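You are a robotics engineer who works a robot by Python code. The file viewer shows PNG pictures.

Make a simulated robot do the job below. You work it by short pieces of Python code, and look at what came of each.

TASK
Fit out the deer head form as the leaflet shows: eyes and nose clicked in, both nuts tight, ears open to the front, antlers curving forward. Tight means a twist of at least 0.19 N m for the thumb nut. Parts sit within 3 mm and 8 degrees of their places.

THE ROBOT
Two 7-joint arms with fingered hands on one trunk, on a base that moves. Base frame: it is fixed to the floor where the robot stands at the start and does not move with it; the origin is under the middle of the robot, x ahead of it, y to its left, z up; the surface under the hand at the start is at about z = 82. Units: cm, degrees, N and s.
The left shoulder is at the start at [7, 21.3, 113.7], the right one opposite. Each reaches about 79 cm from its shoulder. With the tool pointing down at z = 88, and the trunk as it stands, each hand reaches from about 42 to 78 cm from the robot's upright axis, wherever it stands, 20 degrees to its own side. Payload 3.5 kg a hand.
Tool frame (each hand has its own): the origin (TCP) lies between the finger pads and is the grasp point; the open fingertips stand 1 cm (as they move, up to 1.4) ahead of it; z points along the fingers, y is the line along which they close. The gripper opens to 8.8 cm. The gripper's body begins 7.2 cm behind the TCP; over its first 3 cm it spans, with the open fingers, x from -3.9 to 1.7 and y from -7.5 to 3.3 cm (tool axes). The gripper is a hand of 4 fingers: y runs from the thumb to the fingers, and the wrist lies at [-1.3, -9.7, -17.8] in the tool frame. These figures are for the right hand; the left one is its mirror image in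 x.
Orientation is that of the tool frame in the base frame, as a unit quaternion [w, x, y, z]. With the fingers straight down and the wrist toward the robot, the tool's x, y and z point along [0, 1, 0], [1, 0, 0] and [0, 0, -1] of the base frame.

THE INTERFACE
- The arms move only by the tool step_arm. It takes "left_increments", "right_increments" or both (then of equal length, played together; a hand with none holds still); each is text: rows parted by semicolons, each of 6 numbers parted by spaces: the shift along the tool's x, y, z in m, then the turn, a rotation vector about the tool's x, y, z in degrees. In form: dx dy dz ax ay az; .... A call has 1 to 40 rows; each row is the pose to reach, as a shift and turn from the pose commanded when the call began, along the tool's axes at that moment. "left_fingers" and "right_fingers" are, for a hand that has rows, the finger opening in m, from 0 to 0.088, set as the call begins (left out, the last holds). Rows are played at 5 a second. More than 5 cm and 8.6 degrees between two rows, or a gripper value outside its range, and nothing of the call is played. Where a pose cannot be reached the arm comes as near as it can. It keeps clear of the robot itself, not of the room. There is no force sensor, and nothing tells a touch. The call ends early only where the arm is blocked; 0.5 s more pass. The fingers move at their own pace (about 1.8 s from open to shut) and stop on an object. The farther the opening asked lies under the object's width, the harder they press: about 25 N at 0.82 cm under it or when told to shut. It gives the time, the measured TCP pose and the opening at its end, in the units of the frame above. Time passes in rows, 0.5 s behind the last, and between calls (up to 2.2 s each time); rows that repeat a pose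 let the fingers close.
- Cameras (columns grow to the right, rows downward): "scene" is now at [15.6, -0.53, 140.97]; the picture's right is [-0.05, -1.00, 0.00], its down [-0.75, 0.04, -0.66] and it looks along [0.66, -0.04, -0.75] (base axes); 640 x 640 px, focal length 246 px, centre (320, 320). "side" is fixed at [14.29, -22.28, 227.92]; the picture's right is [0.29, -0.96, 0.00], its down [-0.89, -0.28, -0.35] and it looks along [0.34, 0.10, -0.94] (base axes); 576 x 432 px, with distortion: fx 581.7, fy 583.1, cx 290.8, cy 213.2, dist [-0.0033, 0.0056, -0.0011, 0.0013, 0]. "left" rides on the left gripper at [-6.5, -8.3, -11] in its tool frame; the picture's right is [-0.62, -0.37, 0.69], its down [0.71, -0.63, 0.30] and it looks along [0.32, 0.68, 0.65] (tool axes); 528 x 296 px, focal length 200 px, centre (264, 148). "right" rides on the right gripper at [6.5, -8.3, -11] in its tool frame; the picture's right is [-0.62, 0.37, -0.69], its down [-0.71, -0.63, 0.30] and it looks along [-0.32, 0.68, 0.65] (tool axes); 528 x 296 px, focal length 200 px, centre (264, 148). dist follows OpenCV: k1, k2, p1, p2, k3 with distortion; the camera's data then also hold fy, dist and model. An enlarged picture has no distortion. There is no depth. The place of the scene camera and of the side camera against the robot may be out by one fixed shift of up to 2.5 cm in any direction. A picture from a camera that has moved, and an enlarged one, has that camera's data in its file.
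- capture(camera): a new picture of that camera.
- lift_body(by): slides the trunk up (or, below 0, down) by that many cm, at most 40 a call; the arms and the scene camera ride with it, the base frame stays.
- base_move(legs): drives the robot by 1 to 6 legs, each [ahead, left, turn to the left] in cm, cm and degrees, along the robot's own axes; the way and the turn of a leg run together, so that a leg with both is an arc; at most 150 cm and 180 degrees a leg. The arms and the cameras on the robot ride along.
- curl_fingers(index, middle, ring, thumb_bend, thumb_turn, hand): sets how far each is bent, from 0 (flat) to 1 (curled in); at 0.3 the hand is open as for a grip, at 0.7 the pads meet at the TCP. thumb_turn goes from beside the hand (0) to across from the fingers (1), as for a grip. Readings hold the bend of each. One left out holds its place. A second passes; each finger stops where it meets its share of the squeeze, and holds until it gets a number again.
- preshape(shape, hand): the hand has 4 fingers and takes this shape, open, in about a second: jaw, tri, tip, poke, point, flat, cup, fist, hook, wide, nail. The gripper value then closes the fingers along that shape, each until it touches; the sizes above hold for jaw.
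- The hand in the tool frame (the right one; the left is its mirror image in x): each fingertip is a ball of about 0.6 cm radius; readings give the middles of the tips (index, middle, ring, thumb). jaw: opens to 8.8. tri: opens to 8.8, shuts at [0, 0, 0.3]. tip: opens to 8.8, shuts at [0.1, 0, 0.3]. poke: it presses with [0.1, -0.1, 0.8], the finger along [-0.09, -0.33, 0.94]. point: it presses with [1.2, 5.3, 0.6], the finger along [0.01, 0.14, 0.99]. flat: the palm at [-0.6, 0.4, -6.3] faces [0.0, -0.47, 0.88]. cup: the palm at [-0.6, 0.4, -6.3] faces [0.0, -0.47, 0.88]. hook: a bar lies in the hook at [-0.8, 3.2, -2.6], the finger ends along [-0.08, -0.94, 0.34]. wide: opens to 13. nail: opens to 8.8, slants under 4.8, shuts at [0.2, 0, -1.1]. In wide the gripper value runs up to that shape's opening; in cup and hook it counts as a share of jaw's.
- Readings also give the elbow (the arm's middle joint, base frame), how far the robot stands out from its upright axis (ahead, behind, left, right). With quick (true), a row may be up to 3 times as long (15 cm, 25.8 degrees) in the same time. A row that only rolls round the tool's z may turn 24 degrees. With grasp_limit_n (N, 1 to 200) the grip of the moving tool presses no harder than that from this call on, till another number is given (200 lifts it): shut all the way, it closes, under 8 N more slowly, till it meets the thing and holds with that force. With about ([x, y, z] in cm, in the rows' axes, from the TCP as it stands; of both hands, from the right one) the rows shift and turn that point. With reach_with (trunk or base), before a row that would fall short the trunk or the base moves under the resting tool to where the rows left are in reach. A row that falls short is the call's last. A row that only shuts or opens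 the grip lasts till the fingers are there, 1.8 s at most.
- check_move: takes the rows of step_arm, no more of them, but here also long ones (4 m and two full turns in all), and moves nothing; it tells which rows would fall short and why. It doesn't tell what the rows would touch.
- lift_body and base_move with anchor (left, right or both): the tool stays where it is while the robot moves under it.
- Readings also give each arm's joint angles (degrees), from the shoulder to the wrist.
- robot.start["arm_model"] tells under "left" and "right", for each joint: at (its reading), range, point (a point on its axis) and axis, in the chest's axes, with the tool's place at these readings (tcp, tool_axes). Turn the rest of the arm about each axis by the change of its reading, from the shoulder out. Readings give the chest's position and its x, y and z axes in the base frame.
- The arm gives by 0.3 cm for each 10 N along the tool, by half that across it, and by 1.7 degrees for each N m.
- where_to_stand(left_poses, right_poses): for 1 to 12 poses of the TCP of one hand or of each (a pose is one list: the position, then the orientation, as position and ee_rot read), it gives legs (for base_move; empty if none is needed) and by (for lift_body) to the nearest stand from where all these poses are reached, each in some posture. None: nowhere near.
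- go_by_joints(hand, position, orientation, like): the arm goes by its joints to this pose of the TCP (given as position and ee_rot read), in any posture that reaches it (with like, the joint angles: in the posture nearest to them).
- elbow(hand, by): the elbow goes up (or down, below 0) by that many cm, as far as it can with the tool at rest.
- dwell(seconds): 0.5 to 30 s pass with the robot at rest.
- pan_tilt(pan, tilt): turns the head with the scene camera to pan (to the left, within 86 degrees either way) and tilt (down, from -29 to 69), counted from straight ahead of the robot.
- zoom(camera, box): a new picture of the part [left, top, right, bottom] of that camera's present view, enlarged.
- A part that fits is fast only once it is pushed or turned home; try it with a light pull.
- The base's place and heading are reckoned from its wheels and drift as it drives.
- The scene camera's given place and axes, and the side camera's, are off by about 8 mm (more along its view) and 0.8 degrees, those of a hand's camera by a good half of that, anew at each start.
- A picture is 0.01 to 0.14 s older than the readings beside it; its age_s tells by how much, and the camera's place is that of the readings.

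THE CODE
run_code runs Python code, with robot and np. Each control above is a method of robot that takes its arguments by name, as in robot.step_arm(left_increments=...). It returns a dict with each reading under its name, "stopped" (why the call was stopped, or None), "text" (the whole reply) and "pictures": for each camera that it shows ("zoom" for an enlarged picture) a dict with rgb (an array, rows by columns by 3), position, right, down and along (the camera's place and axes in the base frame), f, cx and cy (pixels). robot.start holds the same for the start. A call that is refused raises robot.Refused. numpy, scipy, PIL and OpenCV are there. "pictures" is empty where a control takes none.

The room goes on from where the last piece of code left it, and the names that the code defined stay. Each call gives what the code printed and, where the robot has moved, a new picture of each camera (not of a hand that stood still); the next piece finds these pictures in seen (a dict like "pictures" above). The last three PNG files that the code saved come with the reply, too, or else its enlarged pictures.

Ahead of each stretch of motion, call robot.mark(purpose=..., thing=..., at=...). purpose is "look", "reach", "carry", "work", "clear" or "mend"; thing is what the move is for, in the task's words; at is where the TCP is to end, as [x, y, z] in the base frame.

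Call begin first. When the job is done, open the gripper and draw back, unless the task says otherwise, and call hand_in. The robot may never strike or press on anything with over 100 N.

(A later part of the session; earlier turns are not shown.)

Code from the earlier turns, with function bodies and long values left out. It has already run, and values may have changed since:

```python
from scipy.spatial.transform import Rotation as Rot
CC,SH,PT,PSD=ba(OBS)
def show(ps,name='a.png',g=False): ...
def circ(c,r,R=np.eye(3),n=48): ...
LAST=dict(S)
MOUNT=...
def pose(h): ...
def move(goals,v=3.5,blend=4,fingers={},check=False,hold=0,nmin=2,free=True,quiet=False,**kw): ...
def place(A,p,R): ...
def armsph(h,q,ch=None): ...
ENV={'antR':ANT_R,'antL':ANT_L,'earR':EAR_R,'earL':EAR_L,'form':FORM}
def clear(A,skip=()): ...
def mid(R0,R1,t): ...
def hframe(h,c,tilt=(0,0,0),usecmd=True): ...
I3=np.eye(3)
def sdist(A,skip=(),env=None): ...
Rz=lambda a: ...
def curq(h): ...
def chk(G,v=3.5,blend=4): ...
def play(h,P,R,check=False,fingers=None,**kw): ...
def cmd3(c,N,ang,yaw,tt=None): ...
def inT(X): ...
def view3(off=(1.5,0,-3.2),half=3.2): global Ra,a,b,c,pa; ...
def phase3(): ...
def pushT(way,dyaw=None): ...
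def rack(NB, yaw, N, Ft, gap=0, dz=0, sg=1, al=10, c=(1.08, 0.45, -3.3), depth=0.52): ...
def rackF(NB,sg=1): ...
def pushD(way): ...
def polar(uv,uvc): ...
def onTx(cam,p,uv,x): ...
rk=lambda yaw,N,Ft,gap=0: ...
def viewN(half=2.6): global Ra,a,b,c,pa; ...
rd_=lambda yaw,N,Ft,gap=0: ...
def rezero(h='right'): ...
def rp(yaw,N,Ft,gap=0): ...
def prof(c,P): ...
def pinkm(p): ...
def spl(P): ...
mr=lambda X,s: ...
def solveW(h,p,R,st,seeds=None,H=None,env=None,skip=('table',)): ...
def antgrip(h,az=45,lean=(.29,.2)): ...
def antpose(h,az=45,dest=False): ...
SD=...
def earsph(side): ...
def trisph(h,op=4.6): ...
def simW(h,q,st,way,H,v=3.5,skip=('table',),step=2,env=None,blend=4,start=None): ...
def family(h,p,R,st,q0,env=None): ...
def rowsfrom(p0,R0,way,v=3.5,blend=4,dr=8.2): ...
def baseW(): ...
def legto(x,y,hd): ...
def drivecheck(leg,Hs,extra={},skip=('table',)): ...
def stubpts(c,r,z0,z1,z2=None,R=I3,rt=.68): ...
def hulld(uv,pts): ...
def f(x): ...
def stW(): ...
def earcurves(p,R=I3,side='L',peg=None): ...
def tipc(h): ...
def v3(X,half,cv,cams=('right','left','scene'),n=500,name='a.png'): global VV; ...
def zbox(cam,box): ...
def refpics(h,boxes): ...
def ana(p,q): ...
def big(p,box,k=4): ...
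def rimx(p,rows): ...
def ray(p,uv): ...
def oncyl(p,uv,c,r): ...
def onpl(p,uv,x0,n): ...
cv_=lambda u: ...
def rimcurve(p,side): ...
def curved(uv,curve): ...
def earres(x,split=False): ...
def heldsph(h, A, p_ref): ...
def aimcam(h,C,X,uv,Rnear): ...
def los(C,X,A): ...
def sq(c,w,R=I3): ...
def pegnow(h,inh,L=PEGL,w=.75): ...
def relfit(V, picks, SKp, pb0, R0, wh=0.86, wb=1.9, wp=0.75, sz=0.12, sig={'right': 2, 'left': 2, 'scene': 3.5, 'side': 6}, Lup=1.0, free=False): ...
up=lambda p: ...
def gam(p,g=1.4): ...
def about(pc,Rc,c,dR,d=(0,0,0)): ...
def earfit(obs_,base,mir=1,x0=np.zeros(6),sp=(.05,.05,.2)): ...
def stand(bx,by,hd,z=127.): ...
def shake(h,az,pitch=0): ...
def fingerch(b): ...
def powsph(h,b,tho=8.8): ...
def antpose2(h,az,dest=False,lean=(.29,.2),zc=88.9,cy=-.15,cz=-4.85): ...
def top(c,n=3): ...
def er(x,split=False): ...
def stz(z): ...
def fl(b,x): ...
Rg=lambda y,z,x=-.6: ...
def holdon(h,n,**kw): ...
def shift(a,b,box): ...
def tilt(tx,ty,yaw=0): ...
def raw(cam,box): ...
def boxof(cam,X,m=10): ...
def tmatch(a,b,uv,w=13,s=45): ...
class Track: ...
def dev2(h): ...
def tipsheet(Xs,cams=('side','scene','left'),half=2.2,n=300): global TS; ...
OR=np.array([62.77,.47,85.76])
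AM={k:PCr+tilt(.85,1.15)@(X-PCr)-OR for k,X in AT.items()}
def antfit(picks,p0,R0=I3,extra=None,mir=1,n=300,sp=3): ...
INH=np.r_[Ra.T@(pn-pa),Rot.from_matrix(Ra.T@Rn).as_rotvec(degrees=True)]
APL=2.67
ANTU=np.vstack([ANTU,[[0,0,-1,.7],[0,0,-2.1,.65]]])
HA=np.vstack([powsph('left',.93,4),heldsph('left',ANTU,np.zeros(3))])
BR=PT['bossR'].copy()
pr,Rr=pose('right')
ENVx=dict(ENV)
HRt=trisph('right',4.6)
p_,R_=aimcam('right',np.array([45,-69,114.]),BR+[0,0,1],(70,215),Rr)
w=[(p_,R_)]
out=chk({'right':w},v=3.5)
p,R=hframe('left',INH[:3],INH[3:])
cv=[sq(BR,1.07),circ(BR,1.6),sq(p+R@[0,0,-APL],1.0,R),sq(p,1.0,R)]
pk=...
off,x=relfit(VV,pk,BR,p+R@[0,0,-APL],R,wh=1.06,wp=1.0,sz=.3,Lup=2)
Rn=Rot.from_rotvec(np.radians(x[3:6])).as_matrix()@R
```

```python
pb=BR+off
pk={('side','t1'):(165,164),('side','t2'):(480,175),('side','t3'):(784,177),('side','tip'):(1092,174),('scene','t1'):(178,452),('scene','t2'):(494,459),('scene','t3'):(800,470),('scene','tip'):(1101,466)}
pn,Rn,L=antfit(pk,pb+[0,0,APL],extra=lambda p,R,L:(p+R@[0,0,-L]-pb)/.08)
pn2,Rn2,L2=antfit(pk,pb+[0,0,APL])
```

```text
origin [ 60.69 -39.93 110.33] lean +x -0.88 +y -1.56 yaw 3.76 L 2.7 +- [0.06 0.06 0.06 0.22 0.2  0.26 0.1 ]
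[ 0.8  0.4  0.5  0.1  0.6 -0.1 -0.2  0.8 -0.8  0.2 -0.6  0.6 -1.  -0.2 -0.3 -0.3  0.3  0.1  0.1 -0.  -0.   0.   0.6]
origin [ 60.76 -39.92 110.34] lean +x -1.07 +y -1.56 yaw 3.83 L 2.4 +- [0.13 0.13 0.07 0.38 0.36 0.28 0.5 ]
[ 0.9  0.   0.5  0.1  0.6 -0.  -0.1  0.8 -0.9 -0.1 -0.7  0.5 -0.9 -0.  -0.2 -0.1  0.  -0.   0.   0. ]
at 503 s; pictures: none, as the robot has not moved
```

```python
robot.mark(purpose='carry',thing='right antler',at=[63.2,-45.9,108.4])
pc,Rc_=pose('left');dR=tilt(.8,1.55,-3.5)
A=[about(pc,Rc_,pb,mid(I3,dR,f),(-.04*f,-.2*f,-d)) for f,d in((.6,.3),(1,.65),(1,.95),(1,1.25),(1,1.6),(1,2.0),(1,2.3))]
r=play('left',np.array([a[0] for a in A]),np.array([a[1] for a in A]));GC=BR+[.4,-.4,5];dev2('left')
pe=BR+[0,0,1.43-2.3]
v3(BR+[0,0,1.2],2.6,[sq(BR,1.07),sq(pe,1.0),sq(pe+[0,0,APL],1.0)],cams=('right',),n=600,name='b.png')
tipsheet({k:pe+X+[0,0,APL] for k,X in AM.items()},cams=('side','scene'))
```

```text
left 7 rows 1.6 s; at [ 63.31 -45.83 110.12] yaw 25 dev [-0.02 -0.07 -0.01] [-0.05  0.06 -0.33] open 2.09 q [123.  21.  58. 119.  44.  50.  64.]
hand off at grip [-0.06 -0.01 -0.  ] lean +x 0.24 +y 0.06 yaw 0.18 bend [0.93, 0.97, 0.89, 0.73, 0.92]
at 505 s; pictures: scene, left, side, b.png, a.png
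```

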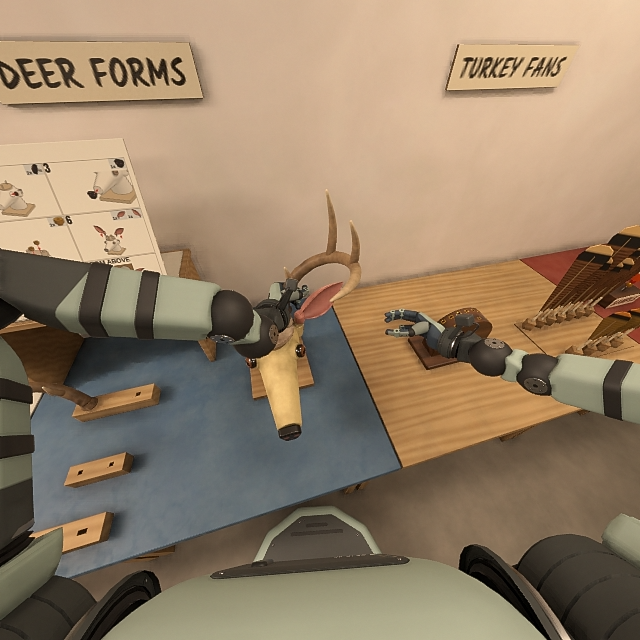

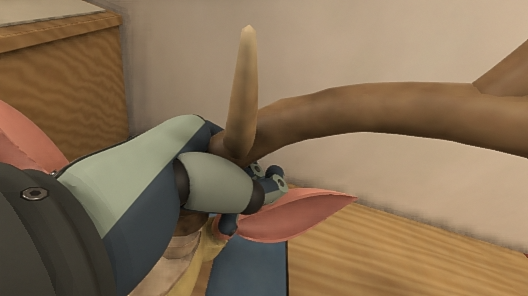

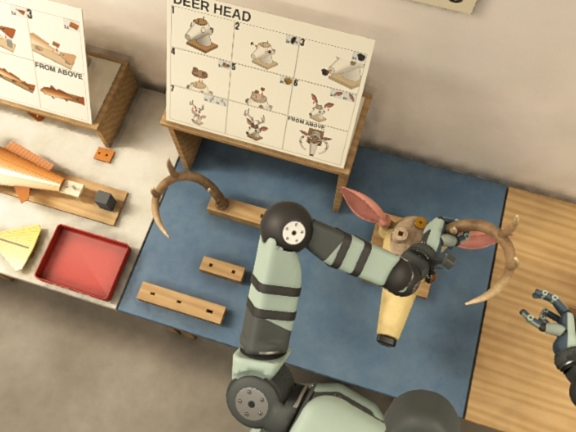

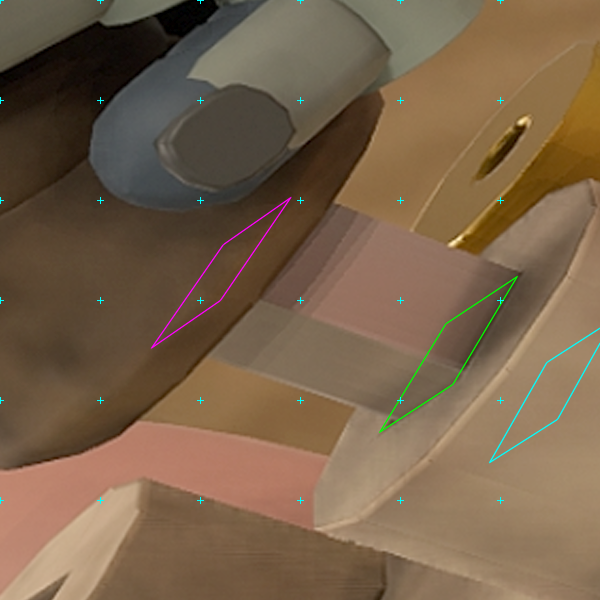

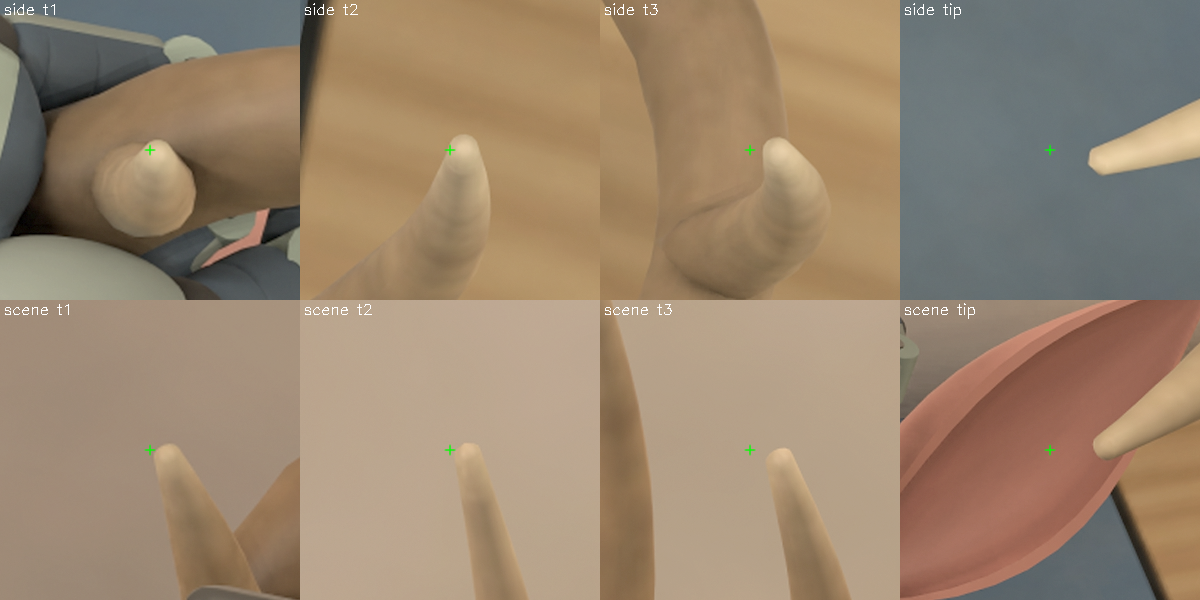

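```python
robot.mark(purpose='work',thing='right antler',at=[63.2,-45.9,108.3])
pc,Rc_=pose('left');dR=tilt(.2,.5,-1.5)
A=[about(pc,Rc_,BR+[0,0,-.5],mid(I3,dR,f),(0,0,-d)) for f,d in((.6,.3),(1,.7),(1,1.1),(1,1.5),(1,1.8))]
r=play('left',np.array([a[0] for a in A]),np.array([a[1] for a in A]));GC=BR+[.4,-.4,3.2];dev2('left')
v3(BR+[0,0,.6],2.8,[sq(BR,1.07),circ(BR,1.6)],cams=('right',),n=600,name='b.png')
tipsheet({k:BR+X for k,X in AM.items()},cams=('side','scene'))
```

```text
left 5 rows 1.7 s; at [ 63.18 -45.86 108.36] yaw 23 dev [-0.02 -0.01 -0.  ] [-0.13 -0.34 -0.1 ] open 2.09 q [121.  22.  56. 120.  36.  52.  58.]
hand off at grip [ 0.04  0.02 -0.03] lean +x -0.02 +y 0.22 yaw 0.30 bend [0.93, 0.97, 0.89, 0.73, 0.92]
at 506 s; pictures: scene, left, side, b.png, a.png
```

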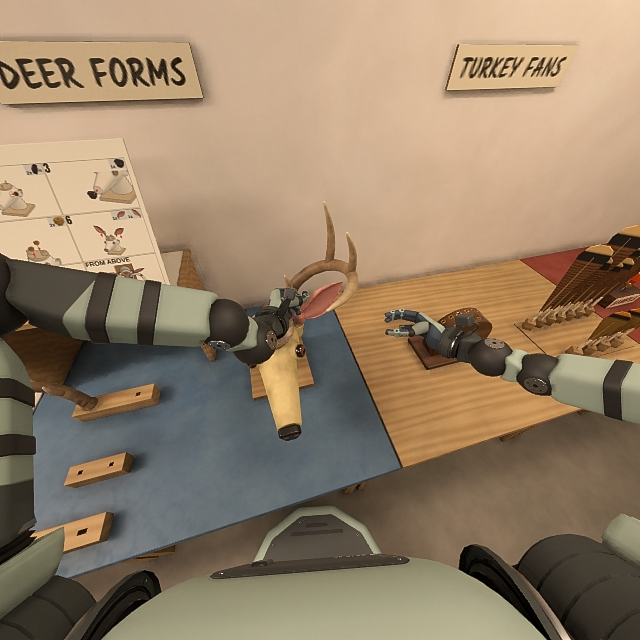

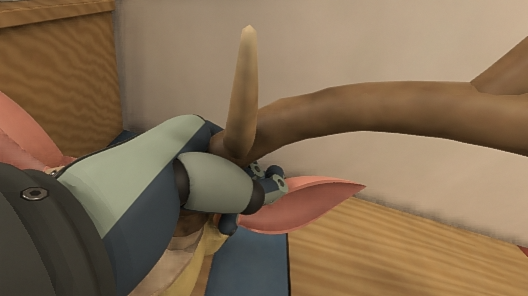

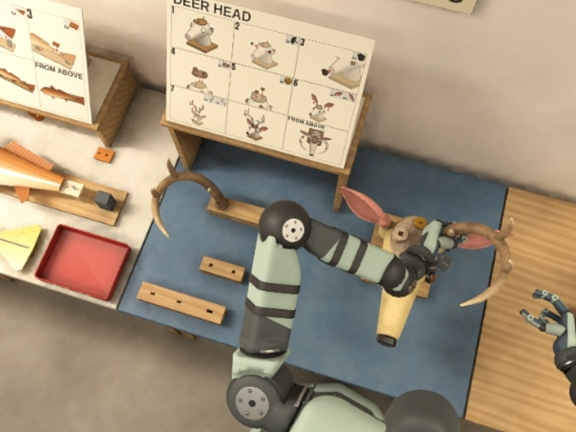

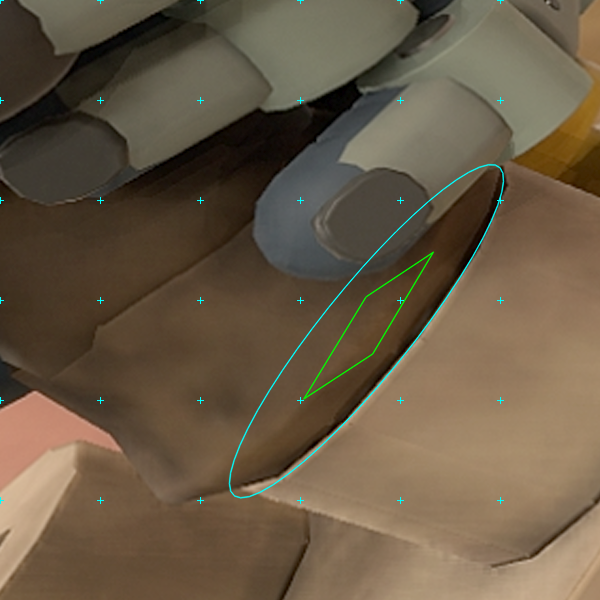

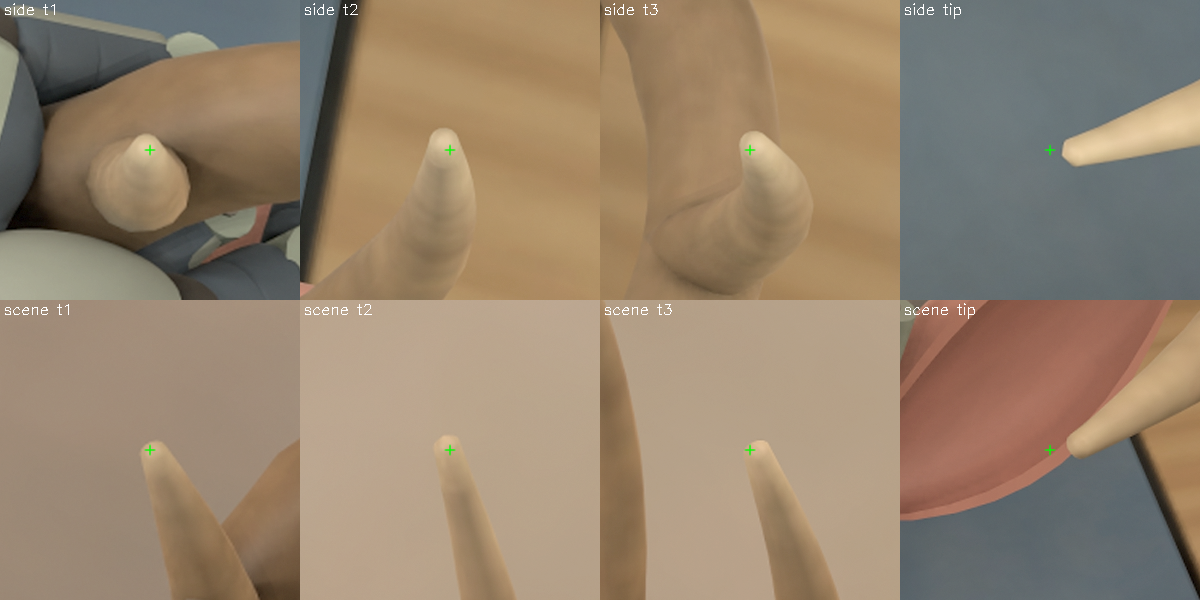

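```python
V1=dict(VV);pc,Rc_=pose('left')
r=play('left',np.array([pc+[0,0,-.2],pc+[0,0,-.45]]),np.array([Rc_]*2));dev2('left')
v3(BR+[0,0,.6],2.8,[sq(BR,1.07),circ(BR,1.6)],cams=('right',),n=600,name='b.png')
show([ana(V1['right'],VV['right']),gam(VV['right'],1.6)])
```

```text
left 2 rows 0.8 s; at [ 63.18 -45.86 107.91] yaw 23 dev [-0.18 -0.07 -0.22] [-0.13  0.05  0.04] open 2.1 q [121.  22.  56. 120.  36.  52.  58.]
hand off at grip [-0.06  0.15  0.29] lean +x 0.01 +y -0.10 yaw 0.20 bend [0.93, 0.97, 0.89, 0.73, 0.92]
at 507 s; pictures: scene, side, b.png, a.png
```

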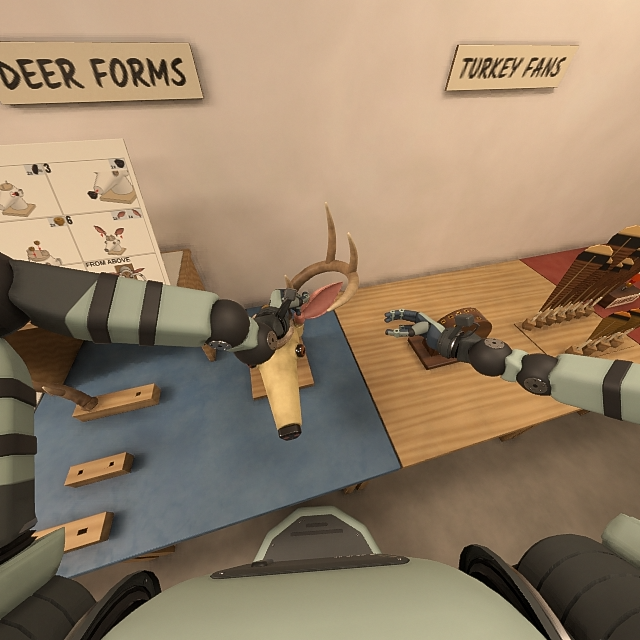

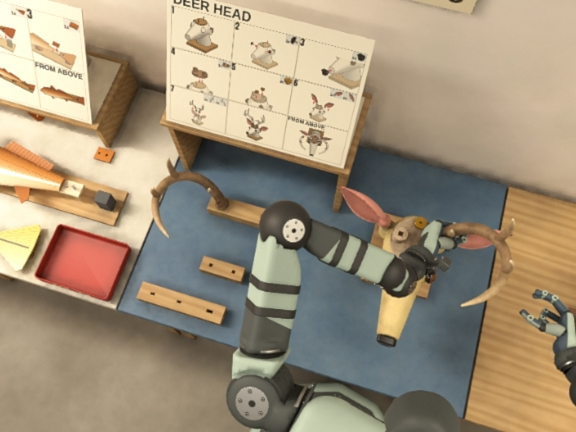

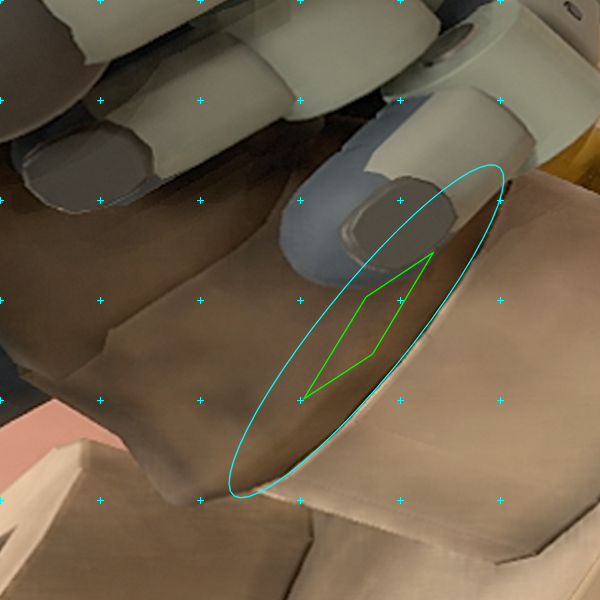

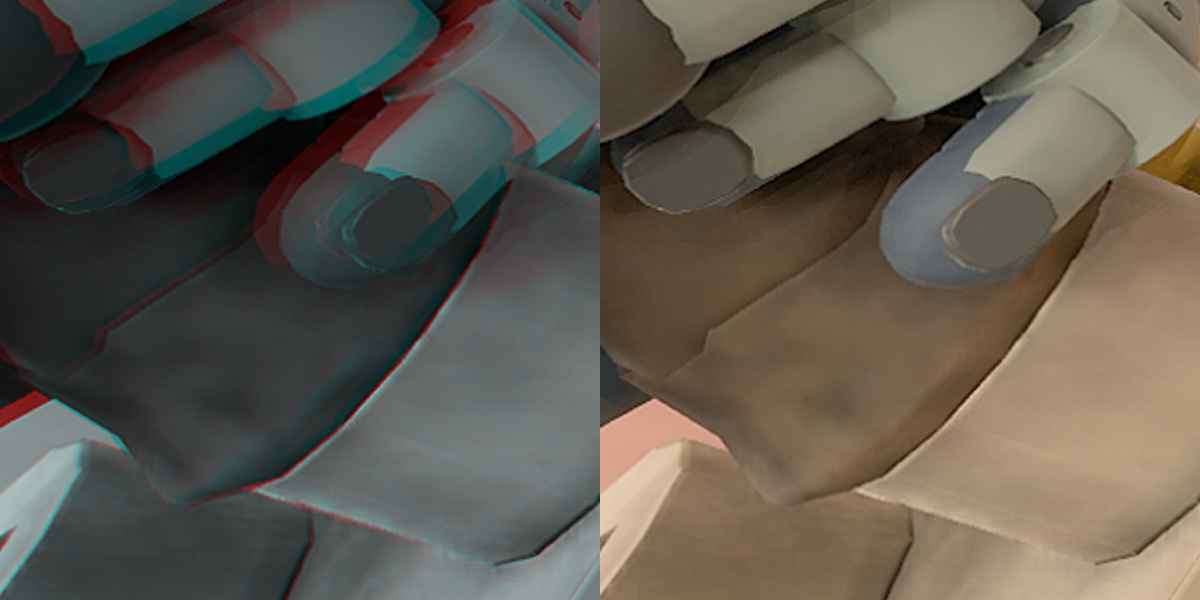

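```python
pc,Rc_=pose('left');pS,RS=pc+[0,0,.3],Rc_
ENV['antR']=ANTU[:-2]+np.r_[BR,0]
print('wrist rel',pS+RS@[1.3,-9.7,-17.8]-BR,'u',-RS[:,0],'z',RS[:,2])
for b in(.93,.85,.75,.6,.45,.3): print(b,top(clear(place(powsph('left',b,8),pS,RS),('antR',))))
for f in(.2,.4,.6,.8,1,1.3): print('ret',f,top(clear(place(powsph('left',.33,8.2),pS-f*RS@[0,1.3,7.8],RS))))
MI=np.diag([1,-1,1.]);BL=PT['bossL'].copy();print(BL)
def mirr(p,R,o,o2): return o2+MI@(p-o),MI@R@np.diag([-1,1,1.])
ANTUL=ANTU*[1,-1,1,1]
envL={k:v for k,v in ENV.items() if k!='antL'}
for dz in(0,-10,-20,-30):
    p_,R_=about(pS,RS,BR+[.4,-.4,3],Rz(-dz));p_,R_=mirr(p_,R_,BR,BL)
    az=np.degrees(np.arctan2(R_[1,2],R_[0,2]));print('az',round(az),'wrist',np.round(p_+R_@[-1.3,-9.7,-17.8],1))
    for up in(0,4.3,7): print('    up',up,top(clear(place(powsph('right',.93,4),p_+[0,0,up],R_),('antL',)),2),[ (a_[0],a_[2],a_[3]) if a_ else None for a_ in [solveW('right',p_+[0,0,up],R_,st,SD['right']+[[97,115,56,123,-8,19,-20]],env=envL) for st in(stand(7,0,20,119),stand(5,-8,10,119))]])
```

```text
wrist rel [-12.61   6.17   8.45] u [ 0.23 -0.32  0.92] z [ 0.33 -0.86 -0.38]
0.93 [('plate', 0.9), ('form', 3.1), ('earR', 3.5)]
0.85 [('plate', 1.1), ('earR', 2.9), ('form', 3.1)]
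0.75 [('plate', 1.1), ('earR', 1.7), ('form', 3.1)]
0.6 [('earR', 0.5), ('plate', 1.1), ('form', 3.1)]
0.45 [('plate', 1.1), ('earR', 1.6), ('form', 3.0)]
0.3 [('plate', 1.1), ('form', 2.8), ('earR', 2.9)]
ret 0.2 [('antR', 0.5), ('plate', 2.0), ('form', 2.5)]
ret 0.4 [('antR', 1.2), ('plate', 2.4), ('form', 2.5)]
ret 0.6 [('antR', 1.5), ('plate', 2.4), ('form', 2.5)]
ret 0.8 [('antR', 1.4), ('plate', 2.4), ('form', 2.7)]
ret 1 [('antR', 1.7), ('plate', 2.8), ('form', 3.0)]
ret 1.3 [('plate', 2.9), ('antR', 3.0), ('form', 4.4)]
[ 60.67 -32.88 106.18]
az 69 wrist [ 48.1 -39.  114.6]
    up 0 [('plate', 1.0), ('antR', 2.8)] [(25, array([ 20., -47., 117.]), np.float64(2.7)), (25, array([ 25., -56., 119.]), np.float64(1.9))]
    up 4.3 [('antR', 3.7), ('plate', 4.6)] [(25, array([ 21., -47., 116.]), np.float64(-0.2)), (24, array([ 25., -56., 120.]), np.float64(-2.0))]
    up 7 [('antR', 2.6), ('plate', 7.1)] [(26, array([ 22., -47., 116.]), np.float64(-0.3)), (25, array([ 25., -56., 120.]), np.float64(-2.0))]
az 59 wrist [ 47.1 -36.7 114.6]
    up 0 [('plate', 1.0), ('earL', 2.3)] [(21, array([ 20., -47., 114.]), np.float64(3.9)), (21, array([ 25., -56., 119.]), np.float64(2.4))]
    up 4.3 [('antR', 4.0), ('plate', 4.6)] [(20, array([ 21., -47., 115.]), np.float64(1.6)), (21, array([ 25., -56., 120.]), np.float64(-0.5))]
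    up 7 [('antR', 4.2), ('plate', 7.1)] [(21, array([ 22., -47., 115.]), np.float64(1.6)), (21, array([ 26., -55., 121.]), np.float64(-0.1))]
az 49 wrist [ 46.6 -34.2 114.6]
    up 0 [('plate', 0.9), ('earL', 1.6)] [(16, array([ 21., -47., 114.]), np.float64(5.2)), (19, array([ 27., -55., 119.]), np.float64(2.7))]
    up 4.3 [('antR', 4.0), ('plate', 4.6)] [(16, array([ 21., -47., 117.]), np.float64(3.4)), (18, array([ 27., -55., 124.]), np.float64(1.0))]
    up 7 [('antR', 5.3), ('plate', 7.1)] [(17, array([ 23., -47., 115.]), np.float64(3.5)), (19, array([ 28., -55., 122.]), np.float64(1.5))]
az 39 wrist [ 46.5 -31.7 114.6]
    up 0 [('plate', 0.9), ('earL', 1.4)] [(15, array([ 41., -25., 140.]), np.float64(5.8)), (18, array([ 29., -54., 119.]), np.float64(2.5))]
    up 4.3 [('antR', 4.0), ('plate', 4.5)] [(14, array([ 39., -21., 142.]), np.float64(6.1)), (18, array([ 30., -53., 124.]), np.float64(2.0))]
    up 7 [('antR', 5.3), ('plate', 7.0)] [(14, array([ 25., -47., 116.]), np.float64(5.0)), (18, array([ 30., -53., 126.]), np.float64(3.1))]
at 507 s; pictures: none, as the robot has not moved
```

```python
robot.mark(purpose='clear',thing='right antler',at=[58.5,-37.5,112.3])
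bk=-RS@np.array([0,1.3,7.8])/7.9
P=np.array([pS,pS,pS,pS+[0,0,.3]+bk*.2,pS+[0,0,.6]+bk*.5,pS+[0,0,.7]+bk*.8,pS+[0,0,.7]+bk*1.1])
r=play('left',P,np.array([RS]*len(P)),fingers=8.4);print(LAST['left_bend'],LAST['left_fingertips'])
v3(BR+[0,0,.6],2.8,[sq(BR,1.07),circ(BR,1.6)],cams=('right',),n=600,name='b.png')
tipsheet({k:BR+X for k,X in AM.items()},cams=('side','scene'))
```

```text
left 7 rows 1.9 s; at [ 62.65 -44.99 109.34] yaw 23 dev [ 0.11 -0.08 -0.12] [-0.06  0.01 -0.32] open 8.07 q [123.  24.  56. 122.  38.  52.  60.]
[0.34, 0.32, 0.32, 0.33, 0.97] [[-0.45, 4.34, 0.35], [0.82, 4.68, 0.31], [2.23, 4.76, 0.14], [0.03, -4.8, 0.19]]
at 509 s; pictures: scene, left, side, b.png, a.png
```

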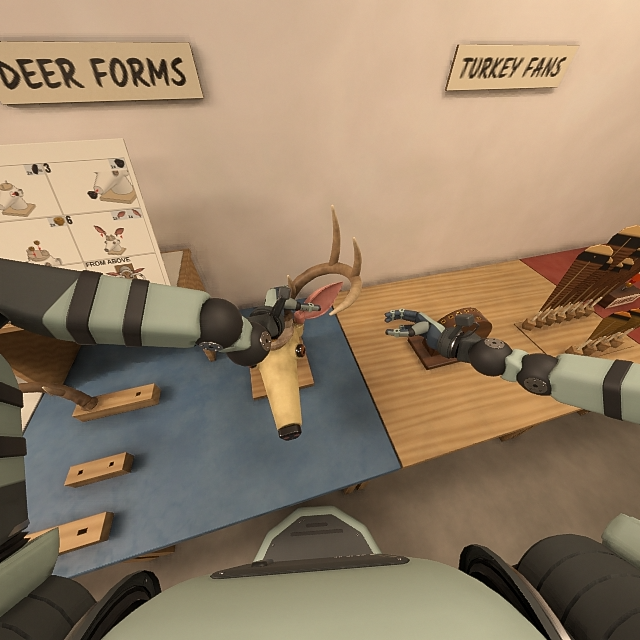

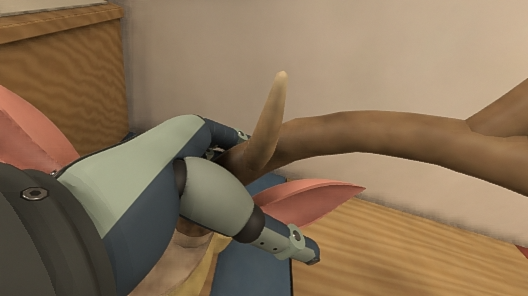

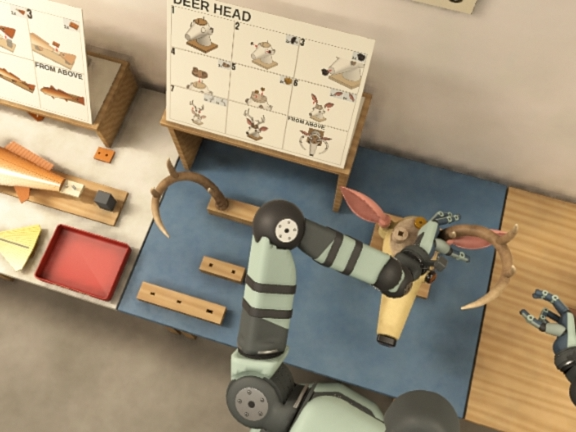

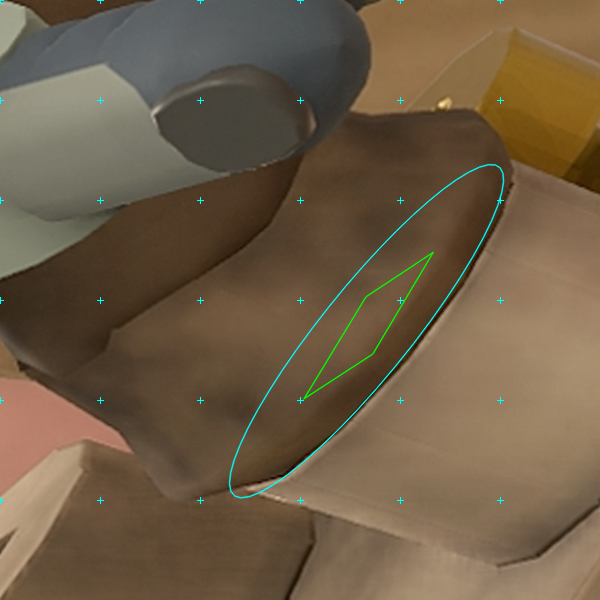

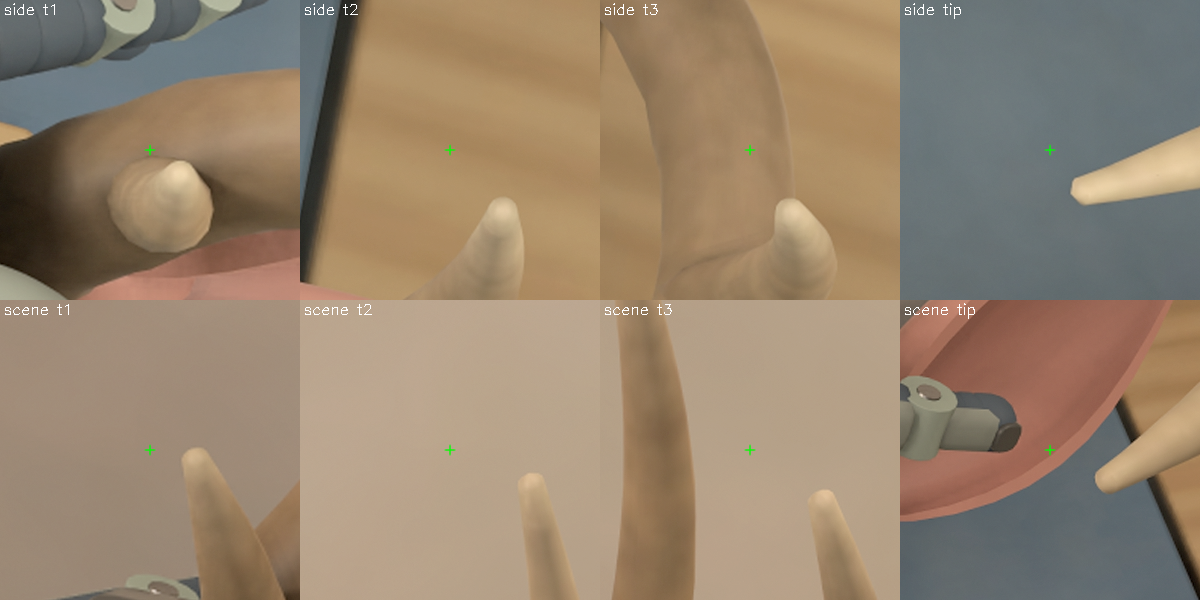

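```python
pk={('side','t1'):(181,174),('side','t2'):(502,212),('side','t3'):(790,213),('side','tip'):(1079,191),('scene','t1'):(196,452),('scene','t2'):(532,475),('scene','t3'):(822,492),('scene','tip'):(1101,481)}
pAR,RAR,_=antfit(pk,BR,extra=lambda p,R,L:(p-BR)/.1)
ENV['antR']=np.c_[pAR+ANTU[:-2,:3]@RAR.T,ANTU[:-2,3]];envL={k:v for k,v in ENV.items() if k!='antL'}
OL=np.array([OR[0],12.04-OR[1],OR[2]])
def handL(dz,o):
    p_,R_=about(pS,RS,BR+[.4,-.4,3],Rz(-dz));return mirr(p_,R_,BR,o)
import itertools
res=[]
for bx,by,hd,cz in itertools.product((3,8),(-4,4,12),(0,15,30),(119,127)):
    st=stand(bx,by,hd,cz);row=[]
    for dz,o,up,env in((-27,OL,0,ENV),(-17,BL,0,envL),(-17,BL,5,envL)):
        p_,R_=handL(dz,o);a_=solveW('right',p_+[0,0,up],R_,st,[[75,2,43,71,24,73,65],[97,115,56,123,-8,19,-20],[100,60,60,110,10,40,20],[60,40,60,110,-40,30,0]],env=env);row.append(a_)
    if all(row): res.append((min(a[0] for a in row),min(a[3] for a in row),(bx,by,hd,cz),[a[1] for a in row],row[2][2]))
res.sort(key=lambda r:-min(r[0],20)-2*min(r[1],7))
for r_ in res[:14]: print(*r_)
```

```text
origin [ 60.69 -40.15 106.27] lean +x -1.27 +y -2.28 yaw -0.33 L 2.4 +- [0.08 0.08 0.06 0.26 0.24 0.26 0.5 ]
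[ 0.4  0.4  0.8 -0.1  0.8 -0.3 -0.   0.5 -1.1  0.4 -0.7  0.9 -0.6  0.1 -0.5  0.2  0.2 -0.6  0.8  0.  -0.   0.   0. ]
21 5.8 (3, 12, 30, 127) [array([ 63.,  40.,  54.,  86., -39.,  73.,   1.]), array([ 80., 123.,  68.,  96., -10., -10., -11.]), array([ 67., 126.,  81.,  99.,  -9., -10.,  -4.])] [ 20. -32. 132.]
41 5.6 (3, 12, 15, 127) [array([ 62.,  23.,  61.,  73., -26.,  65.,   2.]), array([ 96., 103.,  63.,  95.,   0.,  -3., -14.]), array([ 99., 106.,  73.,  98.,  14.,  -3., -15.])] [ 18. -36. 125.]
41 5.5 (3, 12, 15, 119) [array([ 70.,  30.,  67.,  90., -19.,  71.,  -1.]), array([102., 106.,  78.,  99.,  21.,  -2., -14.]), array([107., 105.,  86.,  98.,  34.,  -2., -13.])] [ 18. -36. 117.]
32 5.1 (8, 12, 15, 127) [array([ 57.,  23.,  59.,  80., -49.,  70., -18.]), array([ 92., 112.,  66., 105.,   0.,  -3., -17.]), array([ 95., 115.,  76., 108.,  14.,  -2., -16.])] [ 18. -36. 125.]
18 5.8 (3, 12, 30, 119) [array([ 72.,  48.,  55., 101., -42.,  78., -10.]), array([ 86., 129.,  86., 100.,  14., -10., -12.]), array([105., 128.,  97.,  99.,  41.,  -7., -19.])] [ 19. -32. 115.]
22 4.7 (8, 12, 0, 127) [array([72., -1., 45., 70.,  5., 67., 39.]), array([128.,  44., -24.,  94., -55.,  16.,  22.]), array([102.,  89.,  66., 102.,  10.,   2., -11.])] [ 18. -39. 127.]
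20 4.6 (3, 4, 30, 127) [array([ 55.,  29.,  70.,  74., -38.,  72., -10.]), array([ 80., 122.,  69., 111.,  -9.,   6., -13.]), array([ 85., 127.,  80., 114.,   6.,   5., -11.])] [ 19. -41. 128.]
26 4.4 (3, 12, 0, 119) [array([81.,  3., 55., 73., 16., 61., 39.]), array([131.,  29., -33.,  86., -56.,  15.,  44.]), array([137.,  25., -37.,  87., -56.,  12.,  49.])] [ 29. -23. 137.]
31 4.4 (8, 12, 15, 119) [array([ 70.,  28.,  56.,  97., -48.,  79., -20.]), array([ 99., 116.,  82., 108.,  22.,  -2., -15.]), array([105., 115.,  90., 108.,  36.,  -2., -12.])] [ 18. -36. 117.]
20 4.3 (3, 12, 0, 127) [array([69., -3., 49., 55.,  1., 56., 31.]), array([117.,  32., -27.,  80., -58.,  22.,  40.]), array([102.,  79.,  64.,  91.,   7.,  -1.,  -8.])] [ 18. -38. 128.]
24 4.2 (8, 12, 0, 119) [array([83.,  5., 55., 85., 23., 71., 47.]), array([139.,  33., -36.,  99., -58.,  14.,  32.]), array([144.,  26., -42.,  99., -60.,  12.,  40.])] [ 32. -24. 139.]
32 3.8 (3, 4, 15, 119) [array([ 62.,  17.,  78.,  76., -24.,  71., -15.]), array([103., 103.,  76., 112.,  21.,  12.,  -9.]), array([109., 103.,  83., 112.,  34.,  11.,  -5.])] [ 20. -44. 118.]
22 3.8 (8, 4, 15, 119) [array([75., 13., 69., 86., 38., 81., 53.]), array([101., 113.,  79., 122.,  22.,  13.,  -9.]), array([108., 112.,  87., 122.,  37.,  12.,  -3.])] [ 20. -44. 116.]
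26 3.7 (3, 4, 15, 127) [array([70.,  3., 52., 59., 16., 64., 47.]), array([ 98., 100.,  60., 108.,  -1.,  12., -14.]), array([100., 103.,  71., 111.,  13.,  12., -11.])] [ 19. -44. 125.]
at 509 s; pictures: none, as the robot has not moved
```

```python
pl_,Rl_=pose('left');pr,Rr=pose('right');st=stW();print(st,baseW())
HOL=powsph('left',.32,8.4);HOR=powsph('right',.3,8.8)
Rl2=Rz(12)@Rl_
wL=[(pl_+bk*4.5,Rl_),(pl_+bk*9.5,Rl_),(np.array([59,-25,114.5]),Rz(6)@Rl_),(np.array([57.5,-17,112.5]),Rl2)]
ql=simW('left',curq('left'),st,wL,HOL,start=pose('left'),step=1,v=3)
ppk,Rpk=handL(-27,OL);print('pick',ppk,Rpk,'az',np.degrees(np.arctan2(Rpk[1,2],Rpk[0,2])))
SA=(3,14,15)
def toB(p,R):   # pose at stand SA -> same pose on the robot at the present stand
    bx,by,bh=baseW();Q=Rz(bh-SA[2]);return np.array([bx,by,0])+Q@(np.array(p,float)-[SA[0],SA[1],0]),Q@R
for hov in([57,7,109.],[58,7,108.],[57,5,108.]):
    p_,R_=toB(hov,Rpk);print(hov,np.round(p_,1),'turn',round(np.degrees(Rot.from_matrix(R_@Rr.T).magnitude())))
    qr=simW('right',curq('right'),st,[(p_,R_)],HRt,start=pose('right'),step=9)
```

```text
(np.float64(8.678308428594084), np.float64(-34.37007064389219), np.float64(119.06), np.float64(-12.003623233479018)) (np.float64(8.210546864945876), np.float64(-34.155130839357575), np.float64(-12.003623233479018))
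  1 [ 62. -44. 110.] [123.  26.  56. 124.  38.  51.  58.] err 0.0 mg 20 elb [ 45.  -9. 133.] hand antR 1.0 arm plate 10.7
  2 [ 61. -42. 111.] [125.  30.  56. 128.  40.  51.  59.] err 0.0 mg 16 elb [ 45.  -8. 133.] hand antR 1.7 arm antR 12.2
  3 [ 60. -40. 112.] [129.  34.  57. 134.  43.  51.  61.] err 0.0 mg 10 elb [ 43.  -5. 134.] hand antR 1.8 arm antR 13.9
  4 [ 58. -38. 113.] [132.  40.  57. 139.  45.  49.  61.] err 0.0 mg 5 elb [ 42.  -2. 134.] hand plate 3.4 arm antR 16.0
  5 [ 58. -35. 113.] [134.  47.  56. 142.  45.  48.  57.] err 0.0 mg 2 elb [ 40.   1. 133.] hand plate 3.6 arm antR 18.5
  6 [ 58. -32. 114.] [135.  56.  56. 144.  45.  46.  51.] err 0.0 mg 0 elb [ 38.   5. 131.] hand plate 5.0 arm antR 21.0
  7 [ 59. -29. 114.] [136.  65.  56. 144.  45.  43.  45.] err 0.7 mg 0 elb [ 36.   8. 129.] hand earL 4.3 arm earL 22.5
  8 [ 59. -26. 114.] [138.  73.  57. 144.  47.  40.  39.] err 1.5 mg 0 elb [ 34.  10. 126.] hand earL 3.9 arm antL 22.1
  9 [ 59. -23. 114.] [138.  82.  58. 144.  49.  38.  34.] err 2.9 mg 0 elb [ 31.  12. 123.] hand earL 4.0 arm antL 20.5
  10 [ 58. -20. 113.] [138.  91.  60. 144.  51.  36.  29.] err 4.4 mg 0 elb [ 28.  13. 120.] hand earL 4.8 arm antL 19.7
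  11 [ 58. -18. 113.] [136.  97.  63. 144.  52.  35.  24.] err 5.1 mg 0 elb [ 26.  14. 117.] hand earL 5.6 arm antL 19.6
  12 [ 58. -17. 113.] [135. 100.  65. 144.  52.  34.  22.] err 5.3 mg 0 elb [ 25.  14. 116.] hand earL 6.1 arm antL 19.8
pick [67.49 15.8  87.79] [[ 0.35  0.64  0.69]
 [ 0.18 -0.77  0.62]
 [ 0.92 -0.09 -0.38]] az 41.801631231365945
[57, 7, 109.0] [ 53.1 -64.9 109. ] turn 51
  1 [ 55. -63. 104.] [128.  69.  20. 120. -17.   6.   0.] err 0.0 mg 24 elb [ 16. -85. 124.] hand earR 12.6 arm table 23.8
  8 [ 53. -65. 109.] [141.   6.  27. 142.  70.  51. 134.] err 0.0 mg 2 elb [ 30. -63. 141.] hand antR 6.5 arm antR 9.1
[58, 7, 108.0] [ 54.  -65.4 108. ] turn 51
  1 [ 55. -63. 104.] [128.  69.  20. 120. -18.   6.   0.] err 0.0 mg 24 elb [ 16. -85. 124.] hand earR 12.6 arm table 23.7
  8 [ 54. -65. 108.] [136.  13.  31. 140.  75.  54. 130.] err 0.0 mg 4 elb [ 31. -66. 139.] hand antR 6.4 arm antR 8.6
[57, 5, 108.0] [ 52.2 -66.7 108. ] turn 51
  1 [ 54. -64. 104.] [128.  69.  20. 120. -17.   5.  -0.] err 0.0 mg 24 elb [ 16. -85. 124.] hand earR 12.7 arm table 23.7
  8 [ 52. -67. 108.] [140.   8.  23. 144.  69.  56. 133.] err 0.0 mg 0 elb [ 31. -64. 140.] hand antR 8.6 arm antR 10.4
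at 509 s; pictures: none, as the robot has not moved
```

```python
wL=[(pl_+bk*7.8,Rl_)];wR=[(pr+[1,0,6.5],Rr)]
ql=simW('left',curq('left'),st,wL,HOL,start=pose('left'),step=1,v=3)
qr=simW('right',curq('right'),st,wR,HRt,start=pose('right'),step=3,v=3)
def legs_of(pts,b0=None):
    b=b0 or baseW();out=[]
    for x,y,hd in pts:
        d=Rz(-b[2])[:2,:2]@np.array([x-b[0],y-b[1]]);th=np.radians(hd-b[2]);V=np.eye(2) if abs(th)<1e-4 else np.array([[np.sin(th),-(1-np.cos(th))],[1-np.cos(th),np.sin(th)]])/th
        a_=np.linalg.solve(V,d);out.append([round(float(a_[0]),2),round(float(a_[1]),2),round(float(hd-b[2]),2)]);b=(x,y,hd)
    return out
def drivesim(legs,A,skip=('table',)):
    b0=np.array(baseW());b=b0.copy();worst={}
    for li,leg in enumerate(legs):
        for f in np.linspace(0,1,21):
            th=np.radians(leg[2]*f);V=np.eye(2) if abs(th)<1e-4 else np.array([[np.sin(th),-(1-np.cos(th))],[1-np.cos(th),np.sin(th)]])/th
            c=np.r_[b[:2]+Rz(b[2])[:2,:2]@V@(np.array(leg[:2])*f),b[2]+leg[2]*f]
            for h in A:
                B=np.c_[(A[h][:,:3]-np.r_[b0[:2],0])@Rz(c[2]-b0[2]).T+np.r_[c[:2],0],A[h][:,3]]
                for k,v in clear(B,skip).items():
                    if v<worst.get((h,k),(99,))[0]: worst[(h,k)]=(round(float(v),1),round(li+float(f),2))
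        b=c
    print({k:v for k,v in worst.items() if v[0]<6})
A={'left':np.vstack([place(HOL,*wL[-1]),armsph('left',ql)]),'right':np.vstack([place(HRt,*wR[-1]),armsph('right',qr)])}
for pts in([(-8,-22,-8),(-8,4,8),(3,14,15)],[(-12,-20,-6),(-6,8,12),(3,14,15)],[(-10,-18,-4),(-3,14,15)],[(-14,-16,-2),(0,14,15)],[(-16,-12,0),(2,14,15)]):
    L_=legs_of(pts);print(pts,L_);drivesim(L_,A)
```

```text
1 [ 62. -44. 110.] [123.  26.  56. 124.  38.  51.  58.] err 0.0 mg 20 elb [ 45.  -9. 133.] hand antR 1.1 arm plate 10.9
  2 [ 61. -42. 111.] [126.  30.  56. 129.  41.  51.  60.] err 0.0 mg 15 elb [ 44.  -7. 134.] hand antR 1.7 arm antR 12.5
  3 [ 60. -40. 112.] [129.  35.  57. 134.  43.  51.  61.] err 0.0 mg 10 elb [ 43.  -5. 134.] hand antR 1.8 arm antR 14.1
  4 [ 59. -39. 112.] [130.  37.  57. 137.  44.  50.  61.] err 0.0 mg 7 elb [ 43.  -4. 134.] hand antR 2.5 arm antR 15.0
  1 [ 55. -63. 105.] [130.  68.  21. 118. -16.   1.   2.] err 0.0 mg 26 elb [ 16. -85. 125.] hand earR 11.9 arm antR 24.0
  3 [ 56. -63. 110.] [139.  70.  23. 119.  -6.  -0.   8.] err 0.0 mg 25 elb [ 14. -85. 126.] hand earR 11.2 arm antR 22.2
[(-8, -22, -8), (-8, 4, 8), (3, 14, 15)] [[-18.08, 9.16, 4.0], [-0.0, 26.08, 16.0], [12.78, 7.61, 7.0]]
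{('left', 'form'): (4.1, 0.0), ('left', 'plate'): (2.5, 0.2), ('left', 'antR'): (2.5, 0.0)}
[(-12, -20, -6), (-6, 8, 12), (3, 14, 15)] [[-22.19, 10.82, 6.0], [7.49, 27.76, 18.0], [10.15, 3.73, 3.0]]
{('left', 'form'): (4.1, 0.0), ('left', 'plate'): (2.4, 0.15), ('left', 'antR'): (2.5, 0.0)}
[(-10, -18, -4), (-3, 14, 15)] [[-20.3, 13.47, 8.0], [10.08, 31.33, 19.0]]
{('left', 'antL'): (5.7, 1.7), ('left', 'form'): (4.1, 0.0), ('left', 'plate'): (2.4, 0.15), ('left', 'antR'): (2.5, 0.0)}
[(-14, -16, -2), (0, 14, 15)] [[-24.29, 15.33, 10.0], [17.37, 28.33, 17.0]]
{('left', 'antL'): (5.2, 1.7), ('left', 'form'): (4.1, 0.0), ('left', 'plate'): (2.4, 0.1), ('left', 'antR'): (2.5, 0.0)}
[(-16, -12, 0), (2, 14, 15)] [[-26.44, 19.54, 12.0], [21.3, 23.5, 15.0]]
{('left', 'antL'): (5.3, 1.7), ('left', 'form'): (4.1, 0.0), ('left', 'plate'): (2.4, 0.1), ('left', 'antR'): (2.5, 0.0)}
at 509 s; pictures: none, as the robot has not moved
```

```python
for pts in([(-5,-20,-6),(1,14,15)],[(-6,-19,-6),(1,14,15)],[(-7,-18,-6),(0,14,15)],[(-4,-20,-8),(0,14,15)]):
    L_=legs_of(pts);print(pts,L_);drivesim(L_,A)
for sa in((0,14,15),(1,14,15)):
  st_=stand(*sa,119)
  for dz,o,up,env in((-27,OL,0,ENV),(-17,BL,0,envL),(-17,BL,5,envL)):
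    p_,R_=handL(dz,o);print(sa,solveW('right',p_+[0,0,up],R_,st_,[[75,2,43,71,24,73,65],[97,115,56,123,-8,19,-20],[100,60,60,110,10,40,20],[60,40,60,110,-40,30,0]],env=env))
```

```text
[(-5, -20, -6), (1, 14, 15)] [[-15.27, 11.92, 6.0], [8.7, 33.61, 21.0]]
{('left', 'antL'): (1.6, 1.7), ('left', 'form'): (4.1, 0.0), ('left', 'plate'): (2.4, 0.15), ('left', 'antR'): (2.5, 0.0), ('right', 'form'): (4.8, 1.25), ('right', 'plate'): (3.6, 1.25), ('right', 'antR'): (2.9, 1.15)}
[(-6, -19, -6), (1, 14, 15)] [[-16.41, 12.75, 6.0], [9.62, 32.53, 21.0]]
{('left', 'antL'): (1.8, 1.7), ('left', 'form'): (4.1, 0.0), ('left', 'plate'): (2.4, 0.15), ('left', 'antR'): (2.5, 0.0), ('right', 'form'): (5.5, 1.25), ('right', 'plate'): (4.3, 1.25), ('right', 'antR'): (3.9, 1.15)}
[(-7, -18, -6), (0, 14, 15)] [[-17.56, 13.58, 6.0], [9.54, 31.53, 21.0]]
{('left', 'antL'): (2.6, 1.7), ('left', 'form'): (4.1, 0.0), ('left', 'plate'): (2.4, 0.15), ('left', 'antR'): (2.5, 0.0), ('right', 'plate'): (5.3, 1.25), ('right', 'antR'): (5.1, 1.15)}
[(-4, -20, -8), (0, 14, 15)] [[-14.49, 11.82, 4.0], [6.11, 33.92, 23.0]]
{('left', 'antL'): (1.9, 1.7), ('left', 'form'): (4.1, 0.0), ('left', 'plate'): (2.4, 0.15), ('left', 'antR'): (2.5, 0.0), ('right', 'form'): (4.5, 1.25), ('right', 'plate'): (3.4, 1.25), ('right', 'antR'): (2.5, 1.2), ('right', 'ftop'): (5.8, 1.3)}
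(0, 14, 15) (49, array([ 72.,  32.,  66.,  86., -11.,  66.,   6.]), array([ 40., -11., 110.]), np.float64(5.8))
(0, 14, 15) (21, array([138.,  44., -52.,  81., -63.,  13.,  44.]), array([ 32., -22., 133.]), np.float64(5.3))
(0, 14, 15) (20, array([143.,  39., -58.,  82., -64.,  11.,  50.]), array([ 31., -21., 135.]), np.float64(4.5))
(1, 14, 15) (48, array([ 72.,  33.,  66.,  88., -14.,  67.,   4.]), array([ 41., -12., 110.]), np.float64(5.8))
(1, 14, 15) (20, array([140.,  44., -54.,  84., -64.,  13.,  42.]), array([ 32., -23., 133.]), np.float64(5.3))
(1, 14, 15) (46, array([108., 101.,  84.,  90.,  34.,  -6., -16.]), array([ 18., -34., 118.]), np.float64(5.9))
at 509 s; pictures: none, as the robot has not moved
```

```python
L_=legs_of([(-9,-18,-4),(-3,14,15)]);drivesim(L_,A);out=chk({'left':wL,'right':wR},v=2.4)
r=move({'left':wL,'right':wR},v=2.4)
A={h:np.vstack([place(H_,*pose(h)),armsph(h,curq(h))]) for h,H_ in(('left',HOL),('right',HRt))};drivesim(L_,A)
v3(BR+[0,0,4],9,[ENV['antR'][:40,:3]],cams=('left','side'),n=600)
```

```text
{('left', 'antL'): (5.4, 1.7), ('left', 'form'): (4.1, 0.0), ('left', 'plate'): (2.4, 0.15), ('left', 'antR'): (2.5, 0.0)}
5 rows: every row is in reach
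left 5 rows; at [ 58.9  -38.86 112.38] dev(tool) [ 0.12 -0.01 -0.2 ] [-0.06  0.01 -0.32] open 8.15
right 5 rows; at [ 55.59 -63.38 110.09] dev(tool) [-0.07 -0.11 -0.03] [-0.18  0.11  0.14] open 4.61
{('left', 'antL'): (5.4, 1.7), ('left', 'form'): (4.1, 0.0), ('left', 'plate'): (2.4, 0.15), ('left', 'antR'): (2.5, 0.0)}
at 511 s; pictures: scene, right, left, side, a.png
```

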